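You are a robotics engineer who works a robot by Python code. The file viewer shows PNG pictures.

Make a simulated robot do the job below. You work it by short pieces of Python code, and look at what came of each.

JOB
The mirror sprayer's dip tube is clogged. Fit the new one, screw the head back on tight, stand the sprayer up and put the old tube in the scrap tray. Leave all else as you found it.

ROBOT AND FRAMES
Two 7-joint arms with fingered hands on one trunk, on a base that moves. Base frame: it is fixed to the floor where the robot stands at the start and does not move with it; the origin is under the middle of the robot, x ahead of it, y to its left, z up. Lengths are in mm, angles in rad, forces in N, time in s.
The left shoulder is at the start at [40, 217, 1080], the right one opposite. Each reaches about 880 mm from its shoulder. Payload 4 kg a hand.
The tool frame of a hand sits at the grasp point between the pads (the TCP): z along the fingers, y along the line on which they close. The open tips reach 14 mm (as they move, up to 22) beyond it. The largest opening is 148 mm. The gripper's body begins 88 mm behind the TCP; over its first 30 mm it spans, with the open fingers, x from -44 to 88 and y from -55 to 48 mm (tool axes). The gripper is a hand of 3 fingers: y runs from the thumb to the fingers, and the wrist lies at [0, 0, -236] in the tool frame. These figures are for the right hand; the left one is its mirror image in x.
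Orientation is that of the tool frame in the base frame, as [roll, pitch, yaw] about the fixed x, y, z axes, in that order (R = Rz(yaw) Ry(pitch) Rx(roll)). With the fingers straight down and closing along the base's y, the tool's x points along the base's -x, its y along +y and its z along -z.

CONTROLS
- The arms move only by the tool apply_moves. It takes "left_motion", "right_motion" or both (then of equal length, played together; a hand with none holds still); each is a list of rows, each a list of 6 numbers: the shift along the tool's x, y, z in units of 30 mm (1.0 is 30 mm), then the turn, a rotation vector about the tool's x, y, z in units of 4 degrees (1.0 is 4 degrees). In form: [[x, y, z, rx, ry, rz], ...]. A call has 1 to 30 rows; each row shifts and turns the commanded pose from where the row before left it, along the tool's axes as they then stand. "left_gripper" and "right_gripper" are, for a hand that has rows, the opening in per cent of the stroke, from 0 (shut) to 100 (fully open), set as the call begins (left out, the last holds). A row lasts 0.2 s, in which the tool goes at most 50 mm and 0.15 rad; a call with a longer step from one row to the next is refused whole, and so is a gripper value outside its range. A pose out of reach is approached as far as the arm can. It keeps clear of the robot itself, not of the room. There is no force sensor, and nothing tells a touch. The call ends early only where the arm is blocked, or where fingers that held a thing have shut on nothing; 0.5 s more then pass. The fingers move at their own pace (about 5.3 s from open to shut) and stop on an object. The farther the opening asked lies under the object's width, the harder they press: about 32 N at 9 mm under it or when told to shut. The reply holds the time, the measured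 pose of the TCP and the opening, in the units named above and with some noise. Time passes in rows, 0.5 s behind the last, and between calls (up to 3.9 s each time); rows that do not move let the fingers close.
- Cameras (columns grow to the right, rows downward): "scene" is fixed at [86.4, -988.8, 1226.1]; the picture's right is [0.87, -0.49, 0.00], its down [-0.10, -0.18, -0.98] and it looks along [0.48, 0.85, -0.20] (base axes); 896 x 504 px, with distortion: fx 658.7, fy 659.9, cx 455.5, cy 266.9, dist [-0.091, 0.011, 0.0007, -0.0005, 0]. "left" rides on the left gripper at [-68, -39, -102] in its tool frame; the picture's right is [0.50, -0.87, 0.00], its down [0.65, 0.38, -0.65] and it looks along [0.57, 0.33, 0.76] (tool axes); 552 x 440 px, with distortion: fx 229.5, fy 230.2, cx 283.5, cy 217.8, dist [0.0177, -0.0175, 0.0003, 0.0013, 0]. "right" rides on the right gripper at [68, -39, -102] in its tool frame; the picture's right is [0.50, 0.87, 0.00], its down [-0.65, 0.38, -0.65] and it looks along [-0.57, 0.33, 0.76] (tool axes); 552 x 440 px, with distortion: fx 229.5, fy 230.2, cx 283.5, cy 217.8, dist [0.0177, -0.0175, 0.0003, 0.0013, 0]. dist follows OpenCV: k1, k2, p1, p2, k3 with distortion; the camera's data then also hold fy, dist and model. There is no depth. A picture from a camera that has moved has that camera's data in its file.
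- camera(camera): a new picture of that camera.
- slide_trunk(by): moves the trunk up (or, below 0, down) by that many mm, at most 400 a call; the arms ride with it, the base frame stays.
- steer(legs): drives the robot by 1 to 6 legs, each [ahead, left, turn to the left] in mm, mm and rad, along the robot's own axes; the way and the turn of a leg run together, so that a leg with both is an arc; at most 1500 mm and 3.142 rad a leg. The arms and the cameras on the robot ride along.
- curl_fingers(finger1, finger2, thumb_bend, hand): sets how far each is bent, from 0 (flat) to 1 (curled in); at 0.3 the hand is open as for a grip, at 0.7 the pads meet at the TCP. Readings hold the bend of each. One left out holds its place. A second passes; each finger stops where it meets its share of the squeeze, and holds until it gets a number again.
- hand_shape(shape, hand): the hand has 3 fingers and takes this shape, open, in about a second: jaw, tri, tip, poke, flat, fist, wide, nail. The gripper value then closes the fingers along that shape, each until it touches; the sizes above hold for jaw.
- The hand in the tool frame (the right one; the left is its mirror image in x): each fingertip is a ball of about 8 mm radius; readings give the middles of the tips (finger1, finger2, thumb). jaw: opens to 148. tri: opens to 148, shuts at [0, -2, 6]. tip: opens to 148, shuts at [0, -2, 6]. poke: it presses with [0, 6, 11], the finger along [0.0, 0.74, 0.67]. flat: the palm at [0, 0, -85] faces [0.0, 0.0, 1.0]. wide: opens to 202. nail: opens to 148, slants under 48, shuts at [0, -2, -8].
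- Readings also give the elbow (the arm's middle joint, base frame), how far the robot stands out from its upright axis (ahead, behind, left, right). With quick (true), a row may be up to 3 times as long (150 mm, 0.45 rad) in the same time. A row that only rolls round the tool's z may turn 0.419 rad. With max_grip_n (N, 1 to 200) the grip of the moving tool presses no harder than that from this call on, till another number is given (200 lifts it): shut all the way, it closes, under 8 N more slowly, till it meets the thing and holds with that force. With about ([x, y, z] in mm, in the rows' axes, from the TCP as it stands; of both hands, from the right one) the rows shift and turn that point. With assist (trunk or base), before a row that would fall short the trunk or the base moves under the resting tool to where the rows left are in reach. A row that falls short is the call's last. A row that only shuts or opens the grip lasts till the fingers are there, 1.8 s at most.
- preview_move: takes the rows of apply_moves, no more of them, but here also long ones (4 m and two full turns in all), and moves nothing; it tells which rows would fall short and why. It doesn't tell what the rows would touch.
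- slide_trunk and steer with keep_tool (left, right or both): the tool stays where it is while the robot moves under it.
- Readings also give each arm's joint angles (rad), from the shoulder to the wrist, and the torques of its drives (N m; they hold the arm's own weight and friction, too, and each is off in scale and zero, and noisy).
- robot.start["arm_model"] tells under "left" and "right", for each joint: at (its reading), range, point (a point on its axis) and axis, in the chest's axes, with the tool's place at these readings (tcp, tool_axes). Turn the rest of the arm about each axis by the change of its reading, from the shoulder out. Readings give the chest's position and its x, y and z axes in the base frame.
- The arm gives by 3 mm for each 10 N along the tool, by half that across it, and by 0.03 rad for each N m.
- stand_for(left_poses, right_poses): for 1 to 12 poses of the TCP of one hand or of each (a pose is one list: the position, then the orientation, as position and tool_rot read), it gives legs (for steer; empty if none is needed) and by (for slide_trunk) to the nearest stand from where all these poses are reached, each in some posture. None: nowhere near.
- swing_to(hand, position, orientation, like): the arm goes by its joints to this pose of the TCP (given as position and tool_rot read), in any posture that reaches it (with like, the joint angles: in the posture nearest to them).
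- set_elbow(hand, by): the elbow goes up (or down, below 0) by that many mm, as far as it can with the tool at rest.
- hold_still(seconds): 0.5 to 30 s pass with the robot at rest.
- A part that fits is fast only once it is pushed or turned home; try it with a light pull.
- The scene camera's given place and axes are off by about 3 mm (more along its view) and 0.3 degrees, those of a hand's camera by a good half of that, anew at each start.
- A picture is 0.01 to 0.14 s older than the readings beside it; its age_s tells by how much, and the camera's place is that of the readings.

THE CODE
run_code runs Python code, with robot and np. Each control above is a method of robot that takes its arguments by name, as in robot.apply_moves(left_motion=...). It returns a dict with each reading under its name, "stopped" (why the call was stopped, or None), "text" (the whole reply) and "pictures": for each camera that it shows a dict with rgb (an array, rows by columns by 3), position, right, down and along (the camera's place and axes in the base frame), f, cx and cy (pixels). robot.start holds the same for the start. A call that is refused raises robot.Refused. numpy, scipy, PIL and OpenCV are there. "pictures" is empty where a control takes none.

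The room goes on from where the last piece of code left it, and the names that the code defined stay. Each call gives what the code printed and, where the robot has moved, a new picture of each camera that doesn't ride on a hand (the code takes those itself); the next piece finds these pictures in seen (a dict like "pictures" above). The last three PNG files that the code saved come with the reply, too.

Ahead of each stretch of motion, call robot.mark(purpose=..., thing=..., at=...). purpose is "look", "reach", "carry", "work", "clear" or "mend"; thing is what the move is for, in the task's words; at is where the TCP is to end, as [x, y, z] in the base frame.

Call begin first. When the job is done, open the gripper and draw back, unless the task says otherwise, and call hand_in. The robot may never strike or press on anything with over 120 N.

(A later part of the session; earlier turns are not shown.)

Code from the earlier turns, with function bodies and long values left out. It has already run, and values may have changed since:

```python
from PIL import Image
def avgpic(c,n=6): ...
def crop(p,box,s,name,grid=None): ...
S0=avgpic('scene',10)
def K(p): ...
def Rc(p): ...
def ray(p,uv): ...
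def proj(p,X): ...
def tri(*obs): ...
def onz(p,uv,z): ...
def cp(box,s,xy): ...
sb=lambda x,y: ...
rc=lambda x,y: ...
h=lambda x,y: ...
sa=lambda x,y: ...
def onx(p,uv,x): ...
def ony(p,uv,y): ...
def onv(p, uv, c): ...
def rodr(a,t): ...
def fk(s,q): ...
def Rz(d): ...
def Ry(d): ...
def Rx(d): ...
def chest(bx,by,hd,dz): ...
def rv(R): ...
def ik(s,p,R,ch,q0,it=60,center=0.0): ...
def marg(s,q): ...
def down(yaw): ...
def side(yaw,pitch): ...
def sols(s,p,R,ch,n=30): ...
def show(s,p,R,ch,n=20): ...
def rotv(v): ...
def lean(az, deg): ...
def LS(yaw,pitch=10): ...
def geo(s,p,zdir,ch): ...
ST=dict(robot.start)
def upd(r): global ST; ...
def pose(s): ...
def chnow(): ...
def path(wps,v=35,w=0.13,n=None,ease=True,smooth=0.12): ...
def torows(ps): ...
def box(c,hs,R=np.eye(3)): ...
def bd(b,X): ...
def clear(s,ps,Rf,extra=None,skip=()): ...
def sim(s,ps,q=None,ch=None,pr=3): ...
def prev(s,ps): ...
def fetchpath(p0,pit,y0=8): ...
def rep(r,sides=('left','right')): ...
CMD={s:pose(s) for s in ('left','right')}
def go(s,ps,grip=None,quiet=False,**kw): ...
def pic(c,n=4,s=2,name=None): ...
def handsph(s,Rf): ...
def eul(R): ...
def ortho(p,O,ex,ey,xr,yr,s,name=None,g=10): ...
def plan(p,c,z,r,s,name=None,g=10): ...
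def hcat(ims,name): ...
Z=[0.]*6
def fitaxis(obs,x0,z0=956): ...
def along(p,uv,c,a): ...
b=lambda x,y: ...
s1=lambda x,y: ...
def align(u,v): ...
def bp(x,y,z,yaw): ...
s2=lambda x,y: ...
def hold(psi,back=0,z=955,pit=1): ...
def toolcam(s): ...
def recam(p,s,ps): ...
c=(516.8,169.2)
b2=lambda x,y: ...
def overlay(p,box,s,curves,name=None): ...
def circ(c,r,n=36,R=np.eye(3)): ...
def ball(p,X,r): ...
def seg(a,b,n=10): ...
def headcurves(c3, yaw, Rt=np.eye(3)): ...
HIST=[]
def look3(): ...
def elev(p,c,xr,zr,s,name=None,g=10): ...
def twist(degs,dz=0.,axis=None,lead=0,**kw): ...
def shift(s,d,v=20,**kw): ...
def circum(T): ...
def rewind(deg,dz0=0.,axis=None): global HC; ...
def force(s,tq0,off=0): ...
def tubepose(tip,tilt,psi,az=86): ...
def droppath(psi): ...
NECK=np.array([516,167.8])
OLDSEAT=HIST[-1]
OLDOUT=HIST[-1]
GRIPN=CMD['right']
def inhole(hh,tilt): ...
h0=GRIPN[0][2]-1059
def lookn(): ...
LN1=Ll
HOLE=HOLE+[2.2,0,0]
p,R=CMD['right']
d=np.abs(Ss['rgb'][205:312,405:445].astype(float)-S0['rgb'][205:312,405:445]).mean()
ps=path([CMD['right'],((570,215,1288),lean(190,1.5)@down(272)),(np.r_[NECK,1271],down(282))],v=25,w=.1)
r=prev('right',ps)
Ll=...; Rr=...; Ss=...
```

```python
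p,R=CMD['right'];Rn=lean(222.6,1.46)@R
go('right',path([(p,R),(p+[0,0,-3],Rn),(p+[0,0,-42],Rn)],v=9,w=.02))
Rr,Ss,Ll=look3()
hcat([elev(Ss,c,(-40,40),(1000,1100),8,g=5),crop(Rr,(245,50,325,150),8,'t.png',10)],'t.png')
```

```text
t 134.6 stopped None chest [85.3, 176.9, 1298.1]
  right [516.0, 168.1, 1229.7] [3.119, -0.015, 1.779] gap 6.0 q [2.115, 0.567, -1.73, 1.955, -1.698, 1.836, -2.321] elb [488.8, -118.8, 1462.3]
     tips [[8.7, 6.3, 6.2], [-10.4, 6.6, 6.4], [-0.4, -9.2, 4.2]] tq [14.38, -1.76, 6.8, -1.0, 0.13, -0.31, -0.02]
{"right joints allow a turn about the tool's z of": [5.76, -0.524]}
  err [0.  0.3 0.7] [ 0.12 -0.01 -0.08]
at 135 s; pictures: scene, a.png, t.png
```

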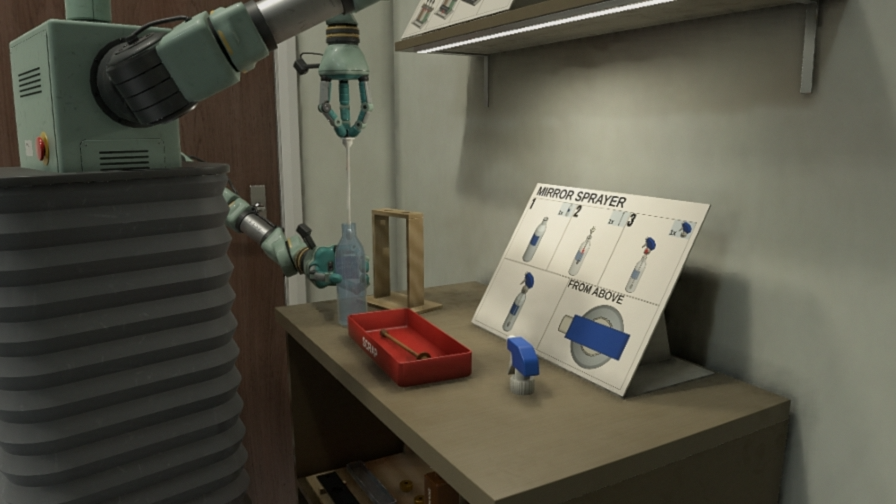

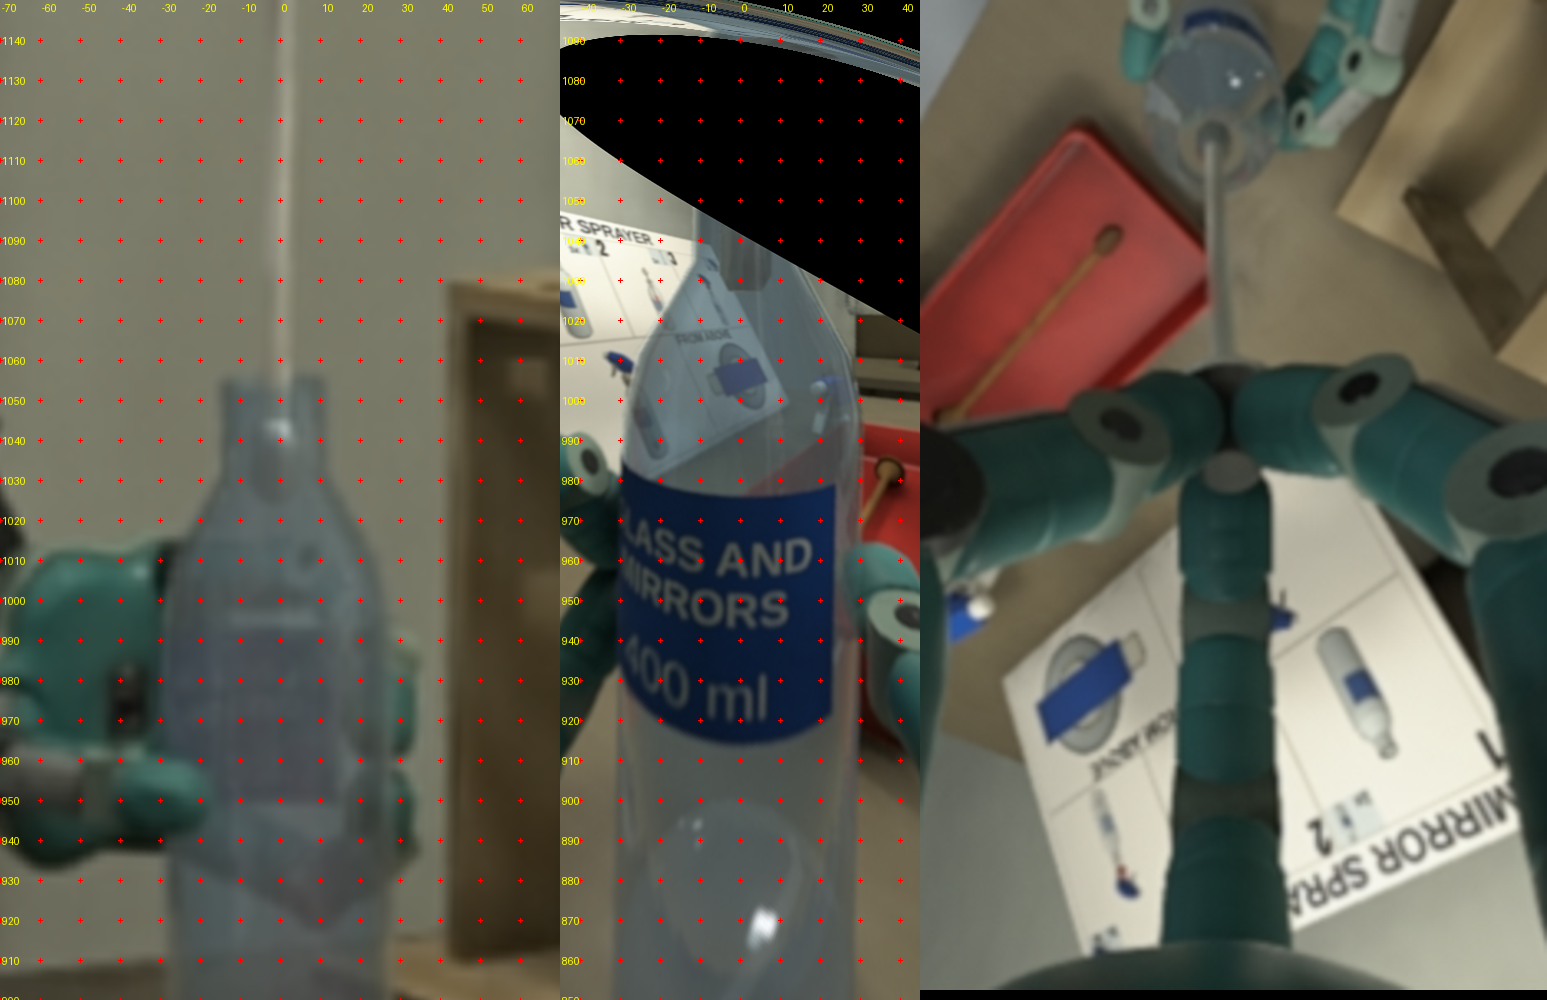

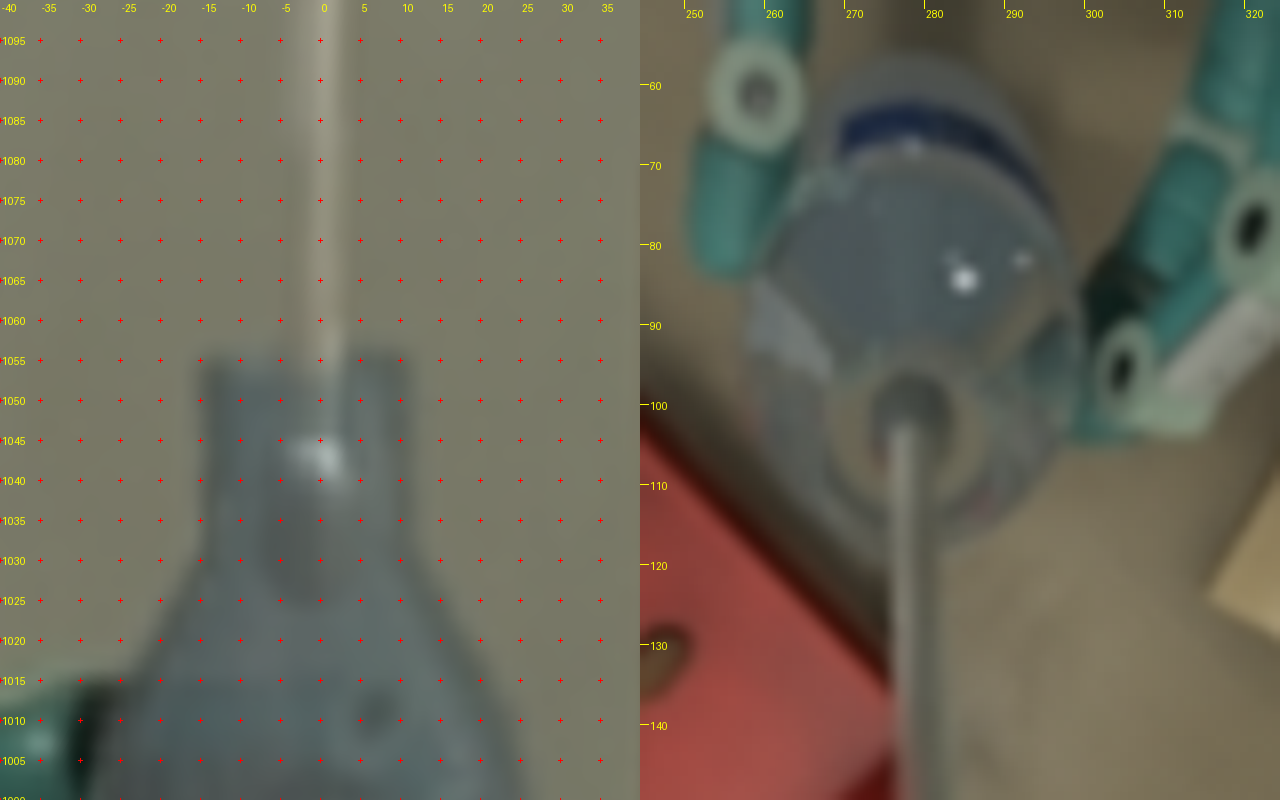

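```python
p,R=CMD['right'];Rn=lean(165,1.1)@R
go('right',path([(p,R),(np.r_[NECK+[-2.2,.7],1088],Rn)],v=24))
Rr,Ss,Ll=look3()
hcat([elev(Ss,c,(-40,40),(1000,1100),8,g=5),crop(Rr,(245,110,325,210),8,'t.png',10)],'t.png')
```

```text
t 136.8 stopped None chest [85.4, 176.9, 1298.1]
  right [514.7, 167.8, 1086.0] [3.105, -0.011, 1.778] gap 6.4 q [1.848, 0.572, -1.836, 2.114, -1.948, 1.607, -2.063] elb [519.7, -109.6, 1378.6]
     tips [[8.4, 5.2, 6.3], [-9.3, 6.2, 5.0], [-0.4, -9.2, 4.2]] tq [15.19, -0.76, 6.79, 0.78, 0.1, -0.31, -0.05]
{"right joints allow a turn about the tool's z of": [5.76, -0.873]}
  err [ 0.9 -0.7 -2. ] [ 0.35  0.22 -0.14]
at 137 s; pictures: scene, a.png, t.png
```

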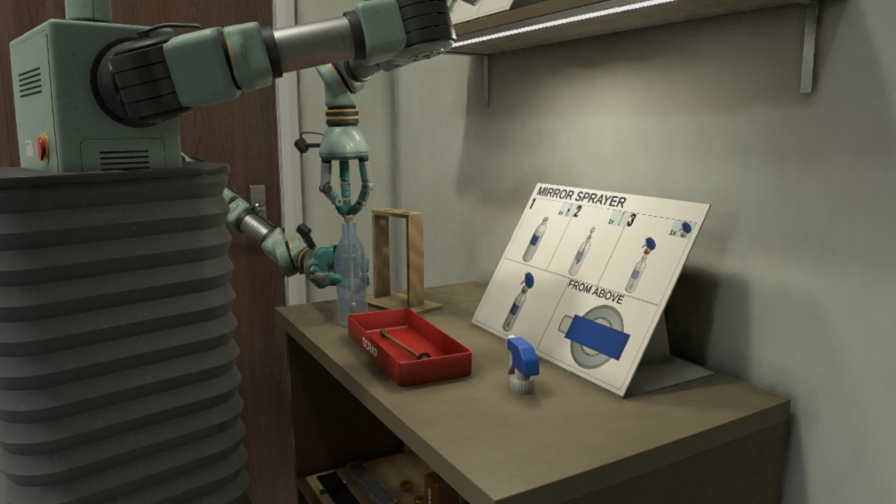

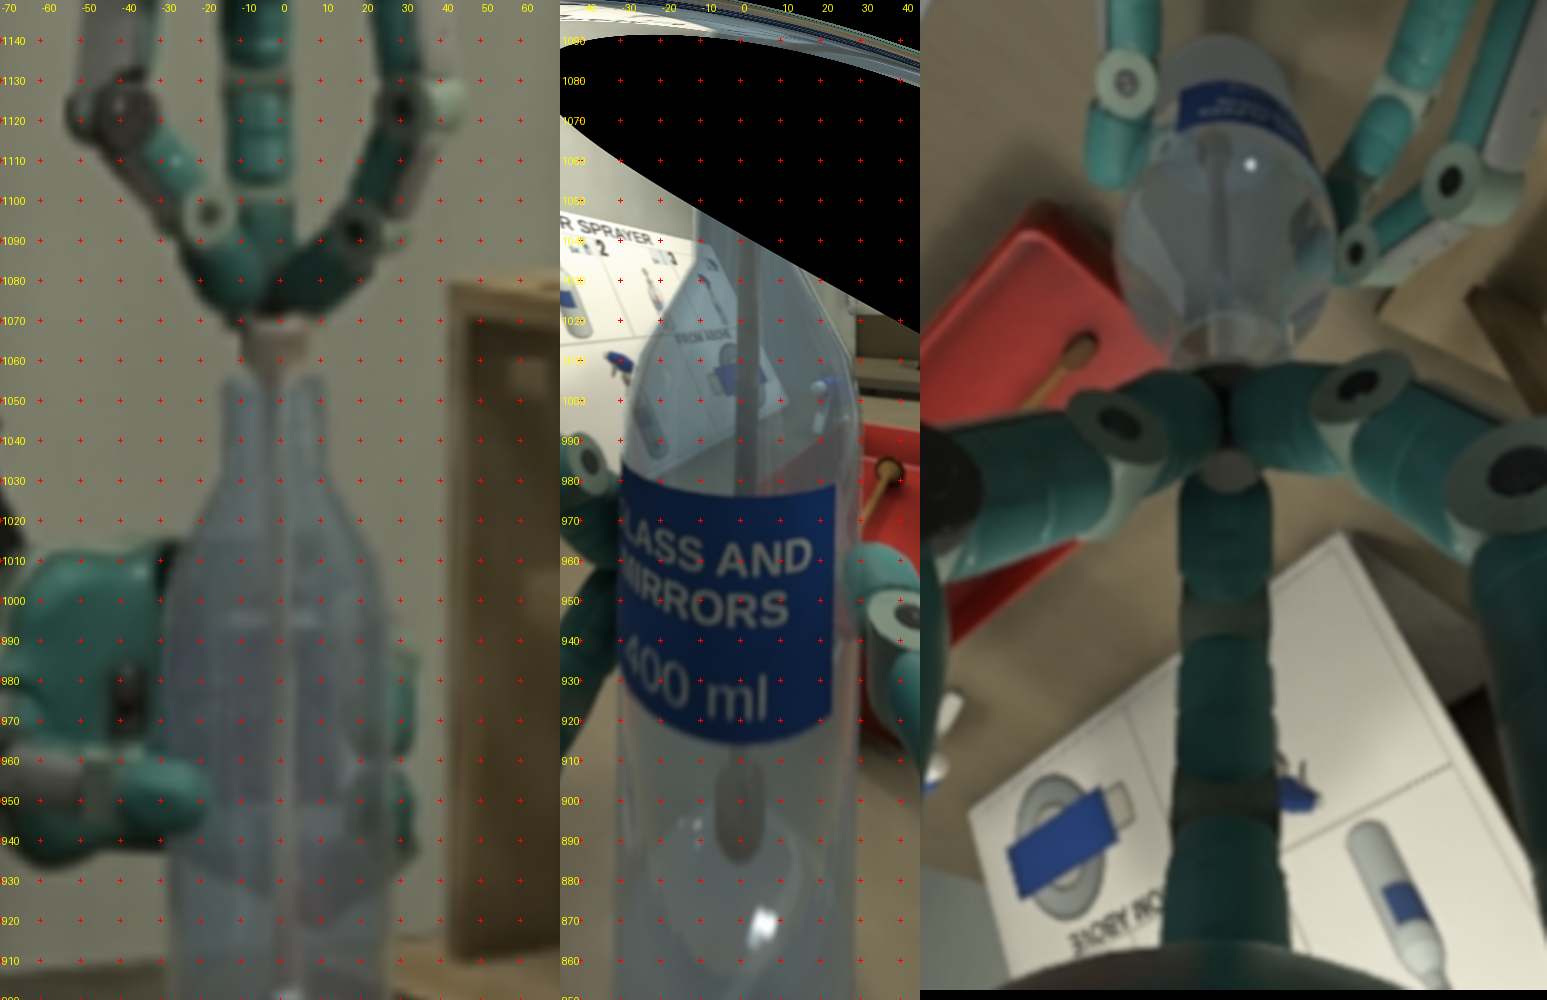

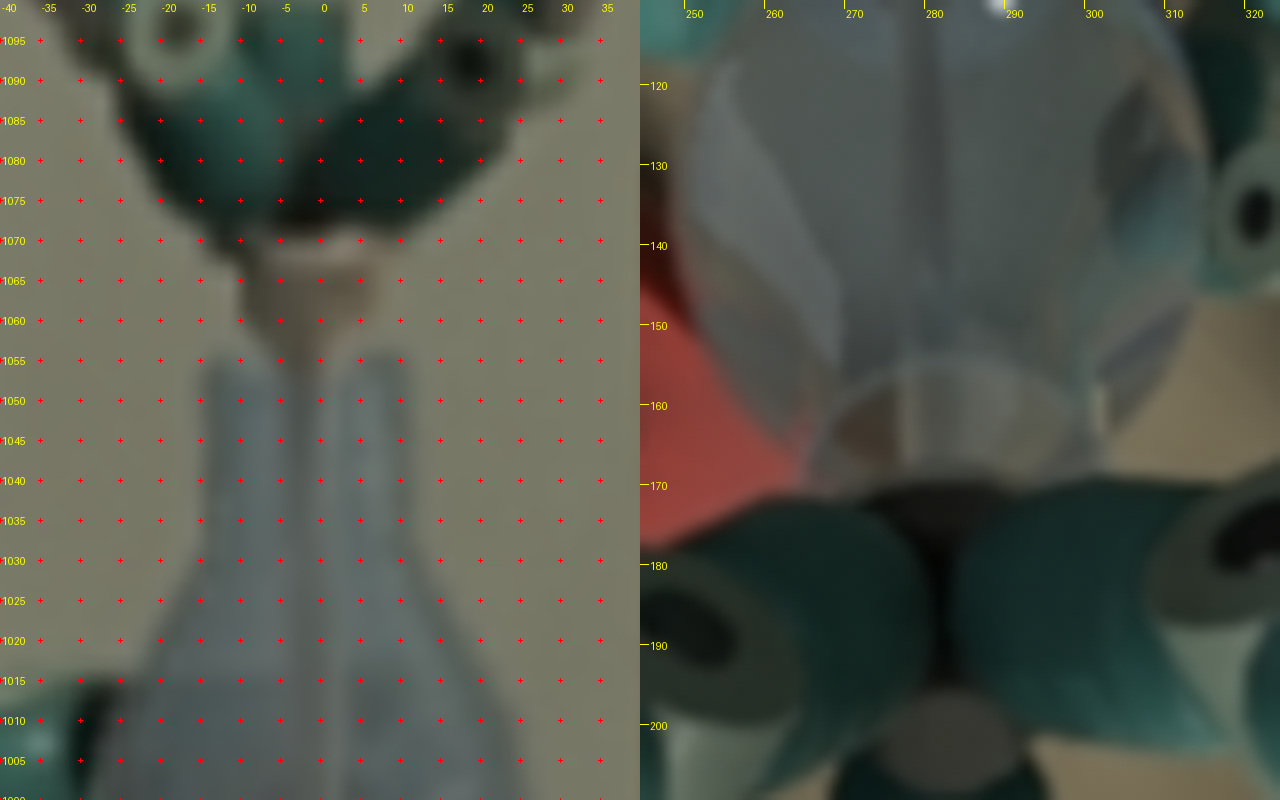

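```python
tq0=np.array(ST['right_joint torques'])
robot.mark(purpose='work',thing='new dip tube: seat it in the neck',at=[514,169,1072])
shift('right',(0.2,.6,-16),v=5);print(force('right',tq0))
Rr,Ss,Ll=look3()
hcat([elev(Ss,c,(-40,40),(1000,1100),8,g=5),elev(OLDSEAT[1],c,(-40,40),(1000,1100),8,g=5)],'t.png')
```

```text
t 138.6 stopped None chest [85.4, 176.9, 1298.1]
  right [512.8, 169.3, 1072.7] [3.103, -0.011, 1.78] gap 6.0 q [1.819, 0.565, -1.848, 2.114, -1.976, 1.588, -2.042] elb [522.6, -109.6, 1370.5]
     tips [[8.4, 5.2, 6.3], [-9.3, 6.2, 5.0], [-0.3, -9.8, 4.5]] tq [14.85, -0.78, 6.01, 0.59, 0.19, -0.21, -0.1]
{"right joints allow a turn about the tool's z of": [5.76, -1.047]}
  err [-1.2  0.2  0.7] [ 0.37  0.11 -0.03]
[-0.01   0.554  1.531]
at 139 s; pictures: scene, a.png, t.png
```

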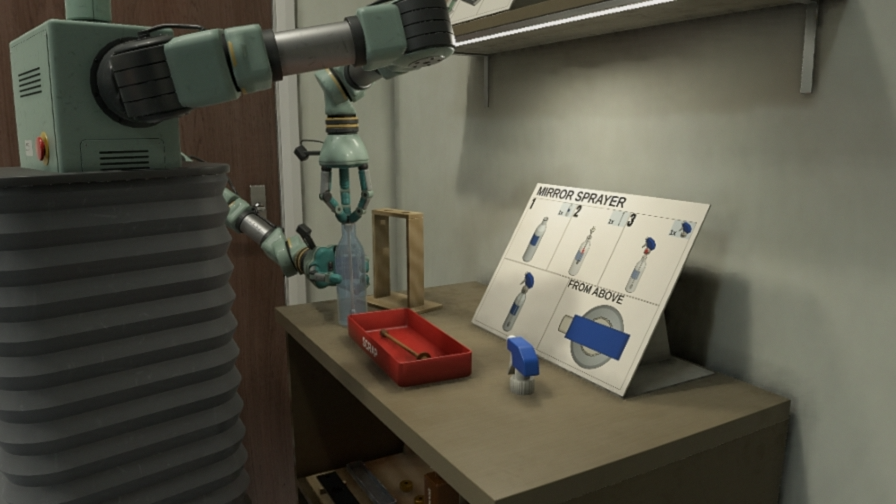

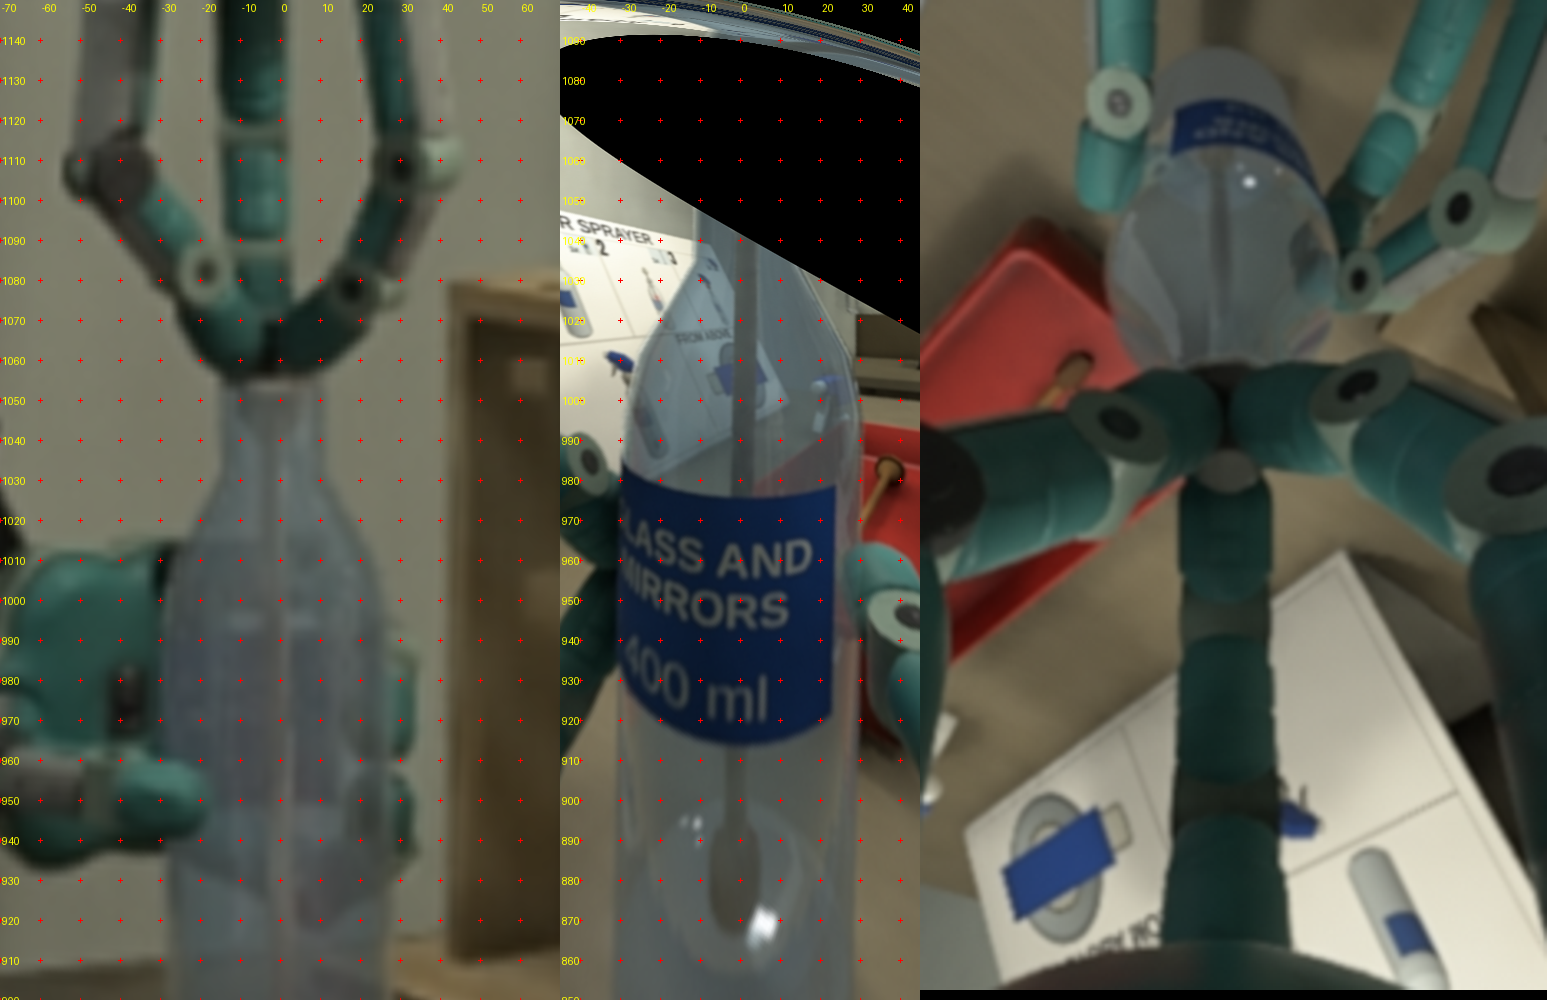

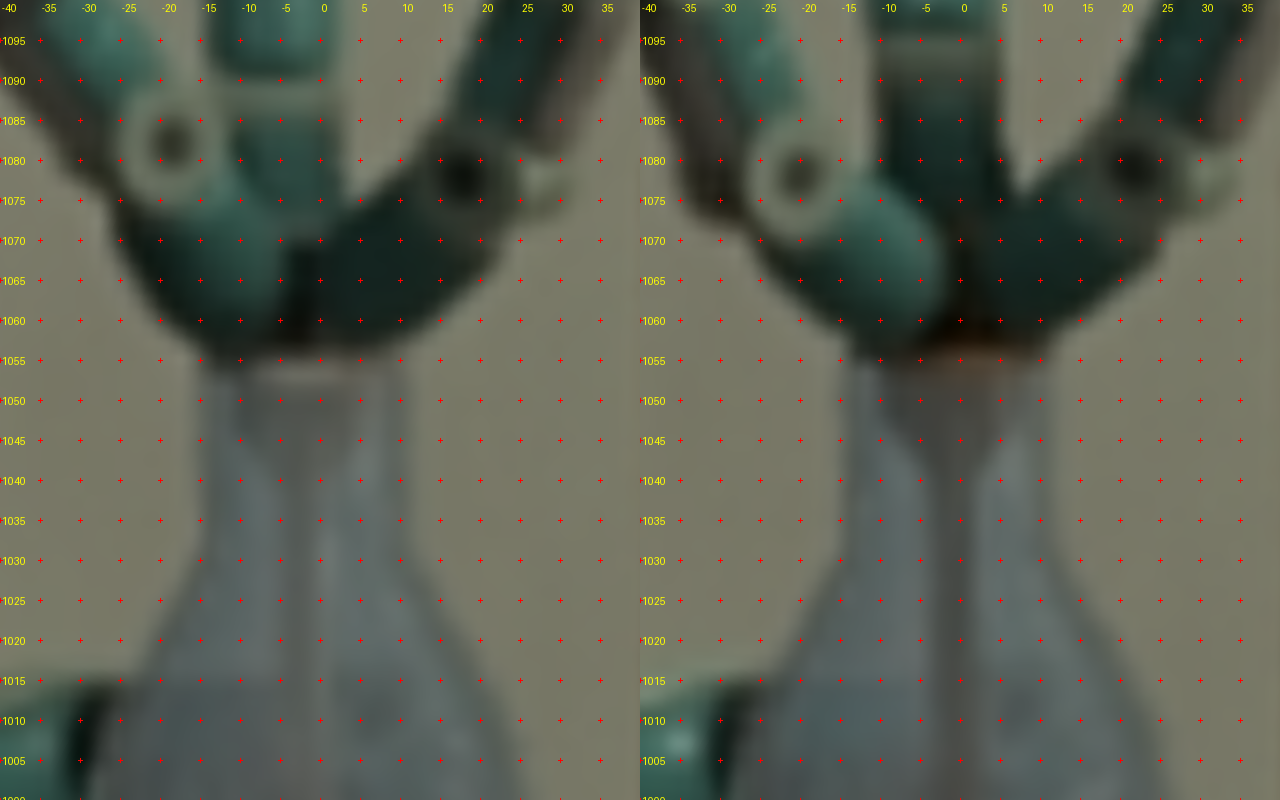

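```python
robot.mark(purpose='clear',thing='new dip tube',at=[514,169,1110])
p,R=CMD['right'];ps=[(p+[0,0,z],R) for z in (0,.5,1,1,1,3,10,24,38)]
go('right',ps,grip=62)
Rr,Ss,Ll=look3();NEWSEAT=HIST[-1]
hcat([elev(Ss,c,(-40,40),(1000,1100),8,g=5),elev(HIST[-8][1],c,(-40,40),(1000,1100),8,g=5)],'t.png')
PUT=np.array([609.8,-266.6])
ps=path([CMD['right'],((555,30,1110),down(272)),((603,-230,1000),down(259)),((*PUT,950),down(256)),((*PUT,877),down(256))],v=40)
print(clear('right',ps[1:],55));r=prev('right',ps);sim('right',ps,pr=5);
```

```text
t 141.9 stopped None chest [85.2, 176.9, 1298.1]
  right [512.8, 168.6, 1110.1] [3.106, -0.013, 1.779] gap 91.1 q [1.892, 0.574, -1.813, 2.103, -1.902, 1.639, -2.094] elb [515.8, -111.7, 1395.4]
     tips [[47.4, 27.1, 6.9], [-47.0, 27.3, 6.0], [-0.4, -53.9, 6.0]] tq [15.39, -0.96, 6.78, -0.26, 0.16, -0.19, -0.1]
{"right joints allow a turn about the tool's z of": [5.76, -0.873]}
  err [-1.2 -0.5  0.1] [ 0.45  0.3  -0.09]
{'table': (3, 16, 0), 'tray': (55, 15, 11), 'board': (52, 16, 0), 'bottle': (37, 1, 0), 'head': (0, 16, 0)}
every row is in reach
right fingertips at the last pose, as now bent (base frame): [[647.0, -227.0, 871.0], [624.0, -318.0, 871.0], [557.0, -253.0, 871.0]]
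0 [ 1.89  0.56 -1.83  2.09 -1.9   1.63 -2.1 ] m 0.43 e 0.0 elb [ 519. -109. 1394.]
5 [ 1.98  0.95 -1.96  2.07 -1.9   1.7  -2.36] m 0.44 e 0.0 elb [ 461. -238. 1382.]
10 [ 1.91  1.33 -2.02  1.87 -2.06  1.72 -2.76] m 0.24 e 0.0 elb [ 375. -331. 1324.]
15 [ 1.47  1.36 -1.92  1.49 -1.93  1.32 -2.87] m 0.13 e 0.0 elb [ 367. -336. 1277.]
17 [ 1.31  1.31 -1.87  1.42 -1.88  1.2  -2.84] m 0.16 e 0.0 elb [ 379. -327. 1258.]
at 142 s; pictures: scene, a.png, t.png
```

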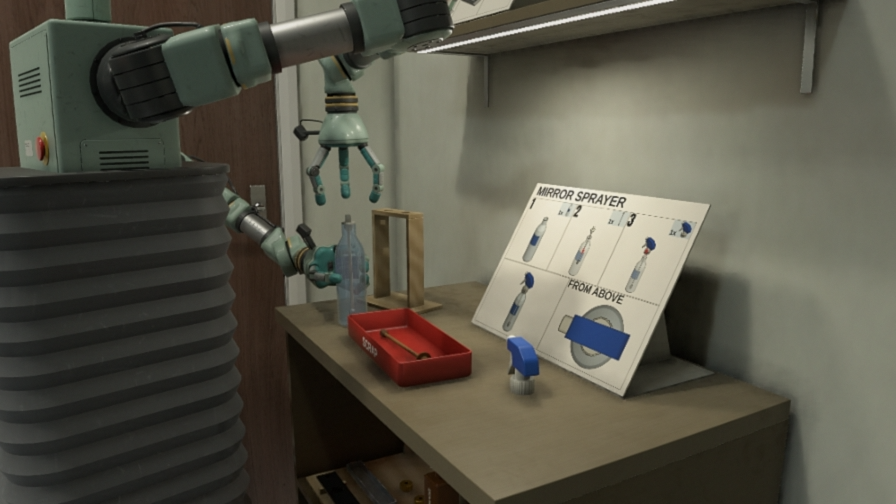

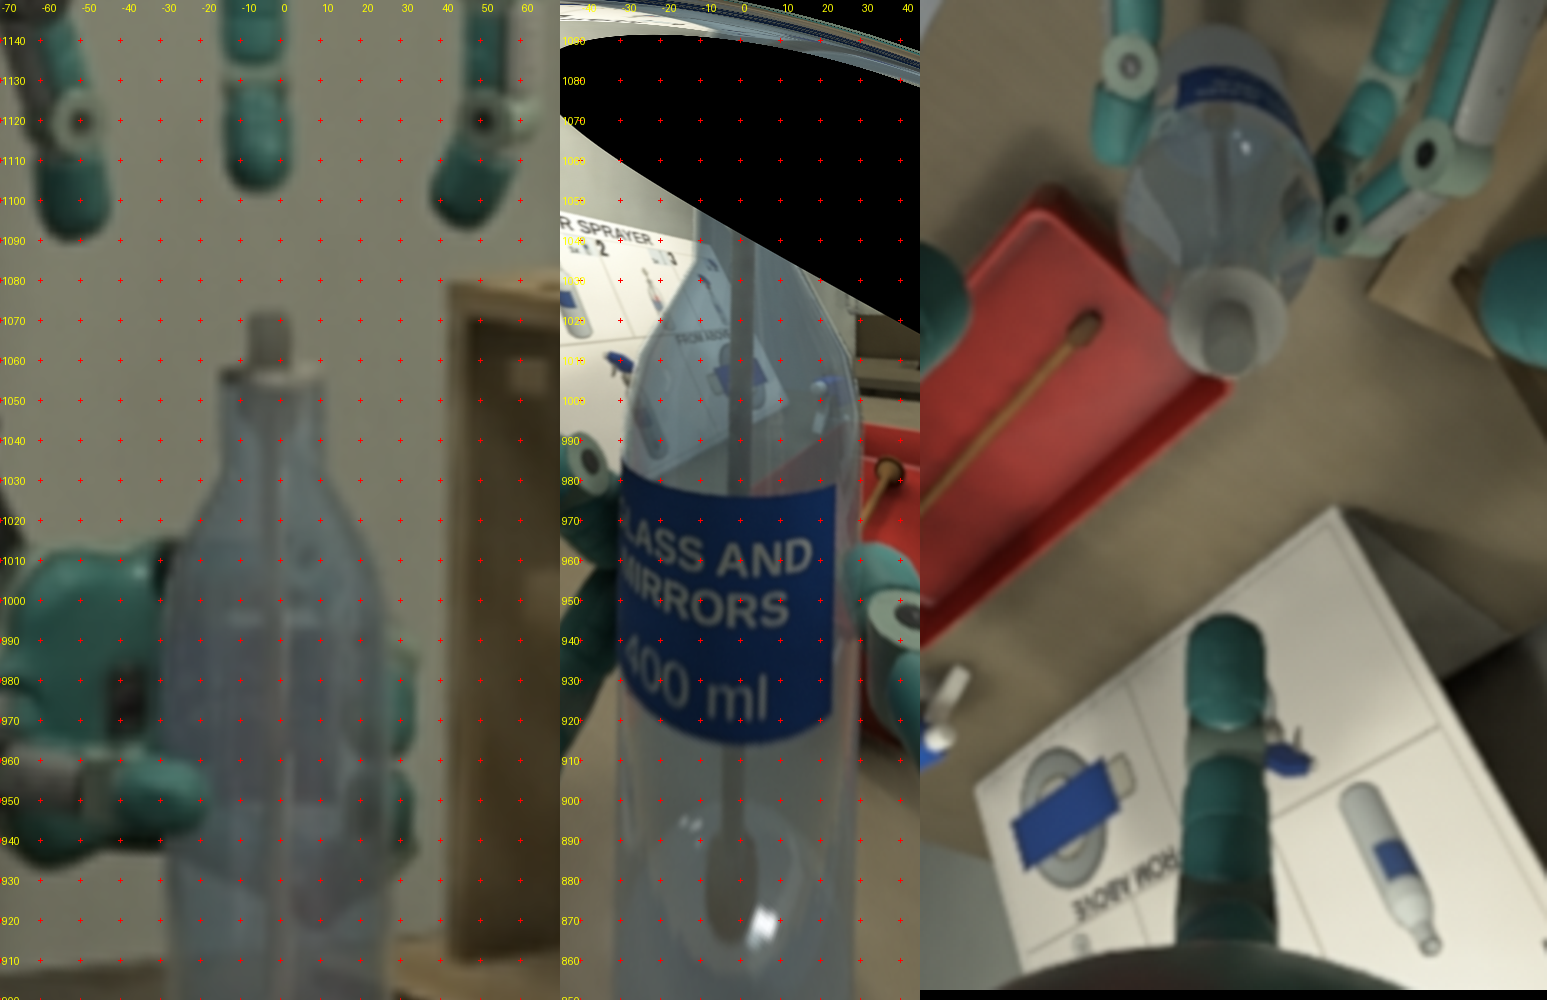

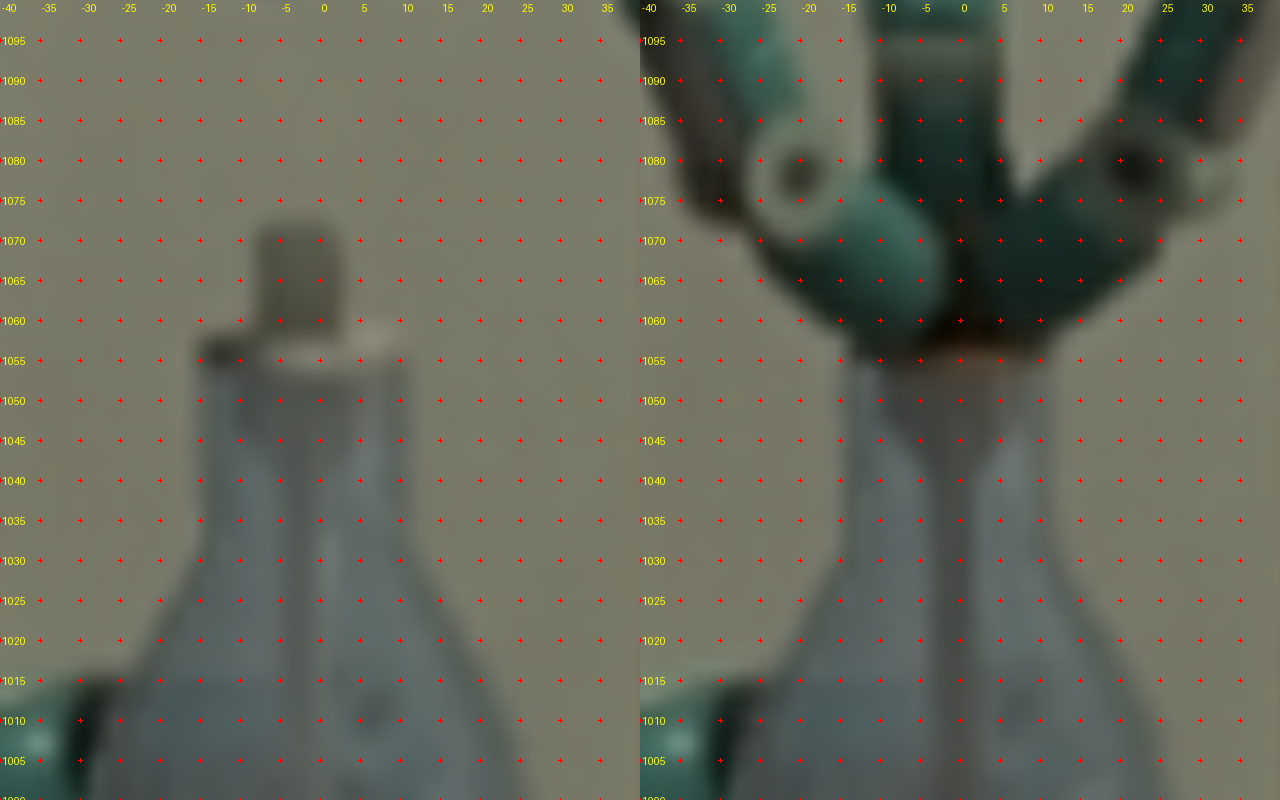

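```python
robot.mark(purpose='reach',thing='sprayer head',at=[609.8,-266.6,877])
CMD['right']=(CMD['right'][0]+[-.5,-.2,-.3],rotv(np.radians([.3,.2,-.08]))@CMD['right'][1])
go('right',path([CMD['right'],((555,30,1110),down(272)),((603,-232,995),down(259)),((*PUT,948),down(256))],v=40))
Rr=recam(avgpic('right'),'right',CMD['right']);Ss=avgpic('scene',6)
hcat([overlay(Rr,(190,80,380,280),4,headcurves(np.r_[PUT,861],73)),plan(Rr,PUT,930.5,55,7)],'a.png')
```

```text
t 146.1 stopped None chest [85.0, 174.0, 1298.1]
  right [610.0, -268.0, 951.6] [3.14, -0.001, 1.329] gap 91.2 q [1.716, 1.381, -2.117, 1.548, -1.925, 1.374, -2.871] elb [356.9, -342.9, 1298.6]
     tips [[47.4, 27.1, 6.9], [-47.0, 27.3, 6.0], [-0.4, -53.9, 6.0]] tq [9.92, -3.2, 6.87, 1.1, 0.03, -0.12, -0.04]
{"right joints allow a turn about the tool's z of": [5.934, -0.175]}
  err [ 0.2 -1.4  3.6] [ 0.03 -0.1   0.15]
at 146 s; pictures: scene, a.png
```

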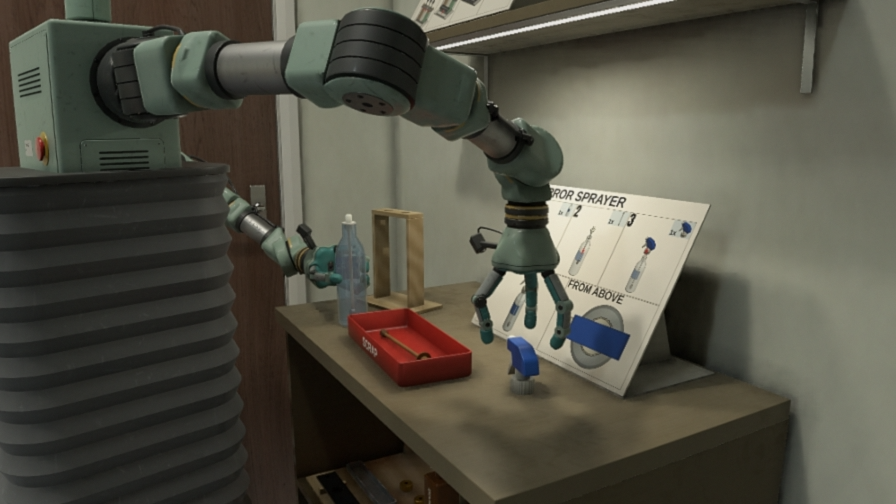

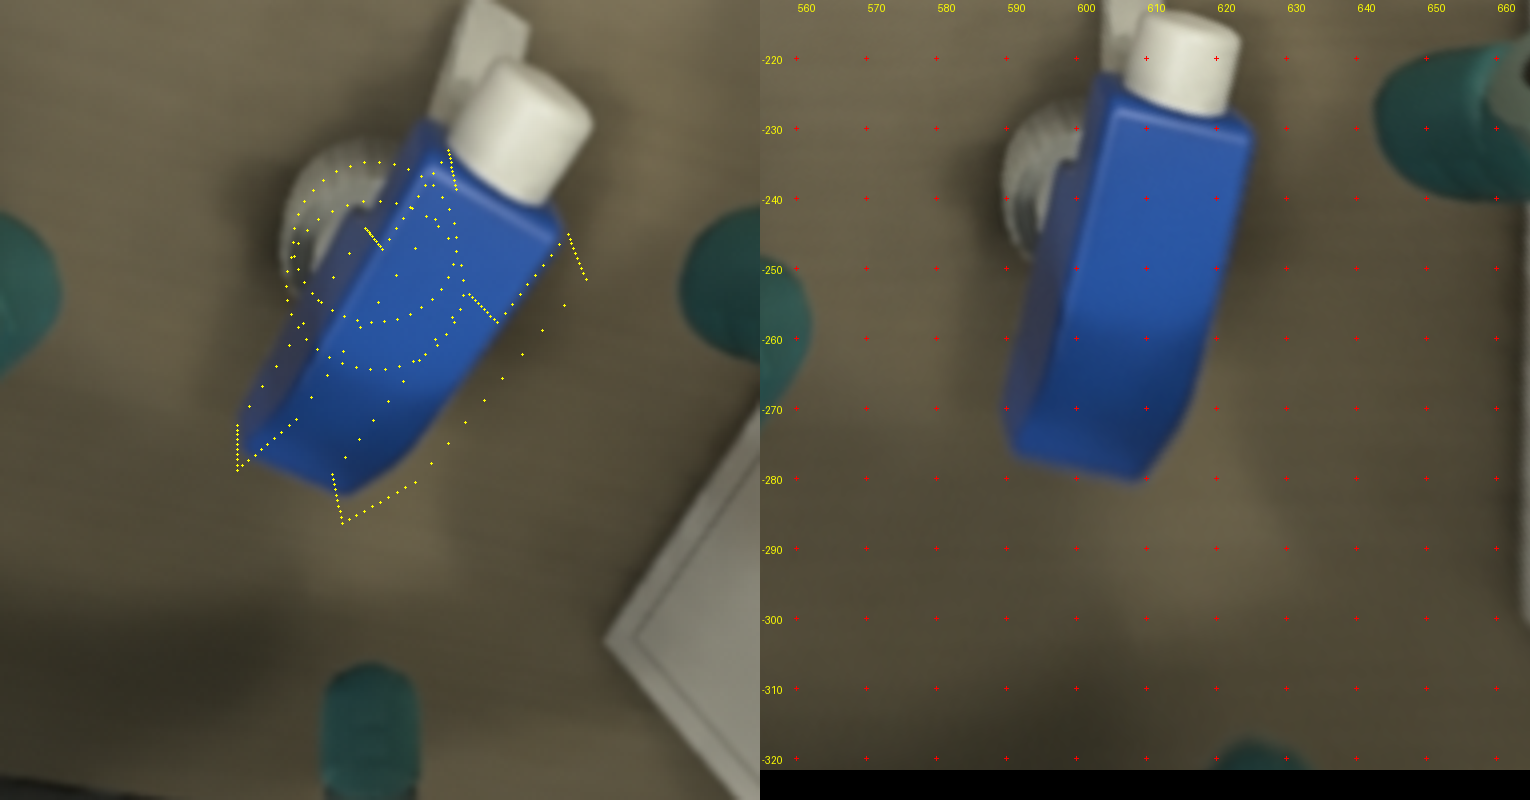

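```python
PUT=PUT+[-1,1.3]
ps=path([CMD['right'],((*PUT,935),down(260)),((*PUT,875.8),down(260))],v=16);r=prev('right',ps)
assert 'every row' in r['text']
go('right',ps)
Ra=recam(avgpic('right'),'right',CMD['right'])
r=rep(robot.apply_moves(right_motion=[Z,Z],right_gripper=10),('right',))
x,rad=circum(r['right_fingertips']);print(x,rad)
Rr=recam(avgpic('right'),'right',CMD['right']);Ss=avgpic('scene',6);PICKPIC=Rr
hcat([crop(Ra,(190,80,400,330),3,'t.png',20),crop(Rr,(190,80,400,330),3,'t.png',20),elev(Ss,PUT,(-60,60),(840,980),4)],'a.png')
```

```text
every row is in reach
right fingertips at the last pose, as now bent (base frame): [[646.0, -224.0, 873.0], [629.0, -317.0, 873.0], [558.0, -257.0, 872.0]]
t 147.8 stopped None chest [85.2, 174.0, 1298.2]
  right [611.3, -266.3, 878.7] [3.137, 0.002, 1.4] gap 91.2 q [1.536, 1.29, -2.168, 1.445, -1.798, 1.098, -2.864] elb [384.5, -323.2, 1280.0]
     tips [[47.4, 27.1, 6.9], [-47.0, 27.3, 6.0], [-0.4, -53.9, 6.0]] tq [9.7, -0.39, 6.05, 0.54, 0.1, -0.3, -0.04]
{"right joints allow a turn about the tool's z of": [5.934, 0.0]}
  err [ 2.5 -1.   2.9] [-0.16 -0.24  0.21]
t 149.6 stopped None chest [85.2, 174.0, 1298.2]
  right [611.3, -266.1, 878.6] [3.136, 0.003, 1.401] gap 29.5 q [1.536, 1.29, -2.168, 1.447, -1.799, 1.1, -2.864] elb [384.5, -323.2, 1280.0]
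     tips [[20.0, 12.5, 4.9], [-19.9, 9.6, 4.9], [-0.3, -18.4, 5.3]] tq [10.78, 0.45, 6.01, 0.71, 0.04, -0.16, -0.01]
{"right joints allow a turn about the tool's z of": [5.934, 0.0]}
[0.627 3.109] 21.528988852858646
at 150 s; pictures: scene, t.png, a.png
```

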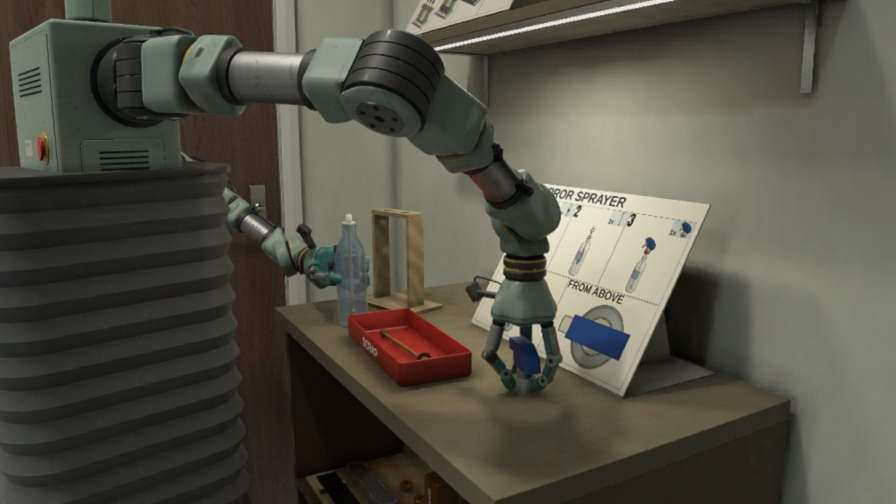

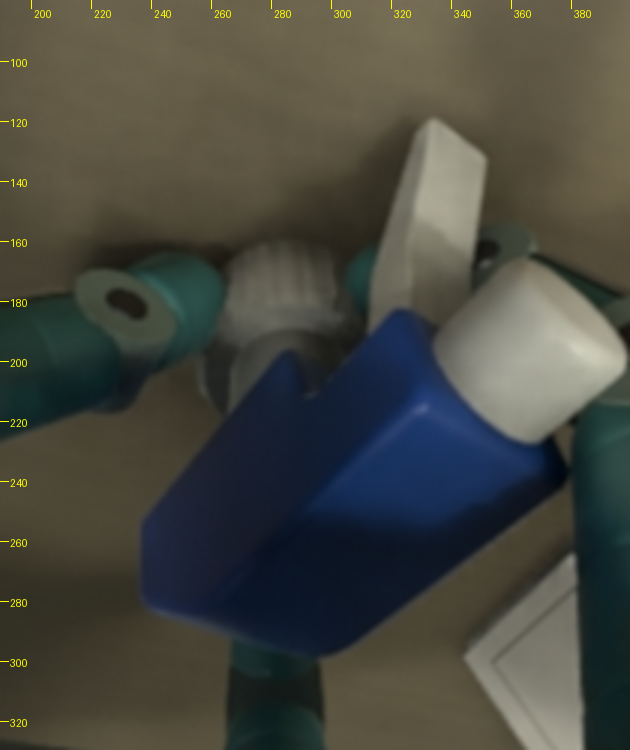

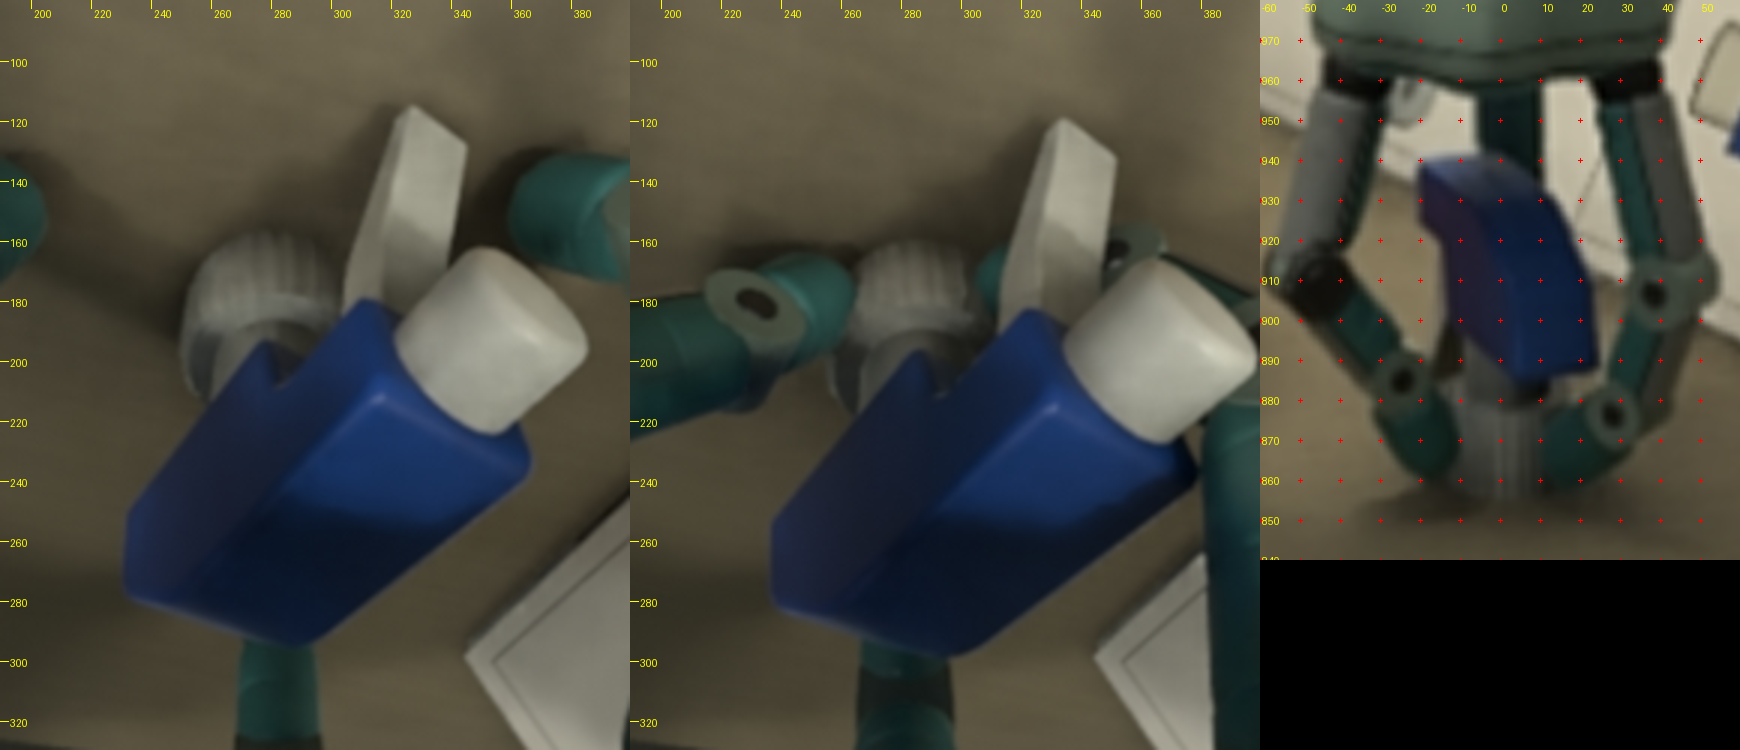

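```python
HC=np.array([0,2.,0]);NECK=np.array([515.6,168.3])
def headpose(z,psi,c2=None): R=down(psi);return np.r_[NECK if c2 is None else c2,z]-R@HC,R
robot.mark(purpose='carry',thing='sprayer head onto the bottle',at=[float(v) for v in headpose(1064,212)[0]])
ps=path([CMD['right'],((*PUT,925),down(257)),((598,-205,1005),down(248)),((550,40,1112),down(226)),((520,150,1116),down(214)),headpose(1100,212)],v=38)
print(clear('right',ps[2:],23));r=prev('right',ps)
assert 'every row' in r['text']
go('right',ps)
Rr,Ss,Ll=look3()
hcat([elev(Ss,c,(-50,50),(1030,1170),6,g=10),crop(Rr,(235,100,335,230),6.4,'t.png',10)],'t.png')
```

```text
{'table': (44, 0, 0), 'tray': (65, 0, 10), 'bottle': (27, 15, 0), 'head': (-17, 0, 0)}
every row is in reach
right fingertips at the last pose, as now bent (base frame): [[538.0, 171.0, 1095.0], [503.0, 151.0, 1095.0], [505.0, 186.0, 1095.0]]
t 154.2 stopped None chest [85.6, 174.5, 1297.6]
  right [514.8, 170.5, 1100.5] [3.134, 0.002, 0.558] gap 29.5 q [1.81, 0.562, -1.744, 2.063, -1.951, 1.738, -0.925] elb [523.7, -107.1, 1369.6]
     tips [[20.0, 12.5, 4.9], [-18.6, 10.6, 5.5], [-0.3, -18.4, 5.3]] tq [15.62, -0.78, 6.98, 0.64, 0.09, -0.27, -0.04]
{"right joints allow a turn about the tool's z of": [4.538, -2.094]}
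  err [0.3 0.5 0.5] [-0.43 -0.13 -0.03]
at 154 s; pictures: scene, a.png, t.png
```

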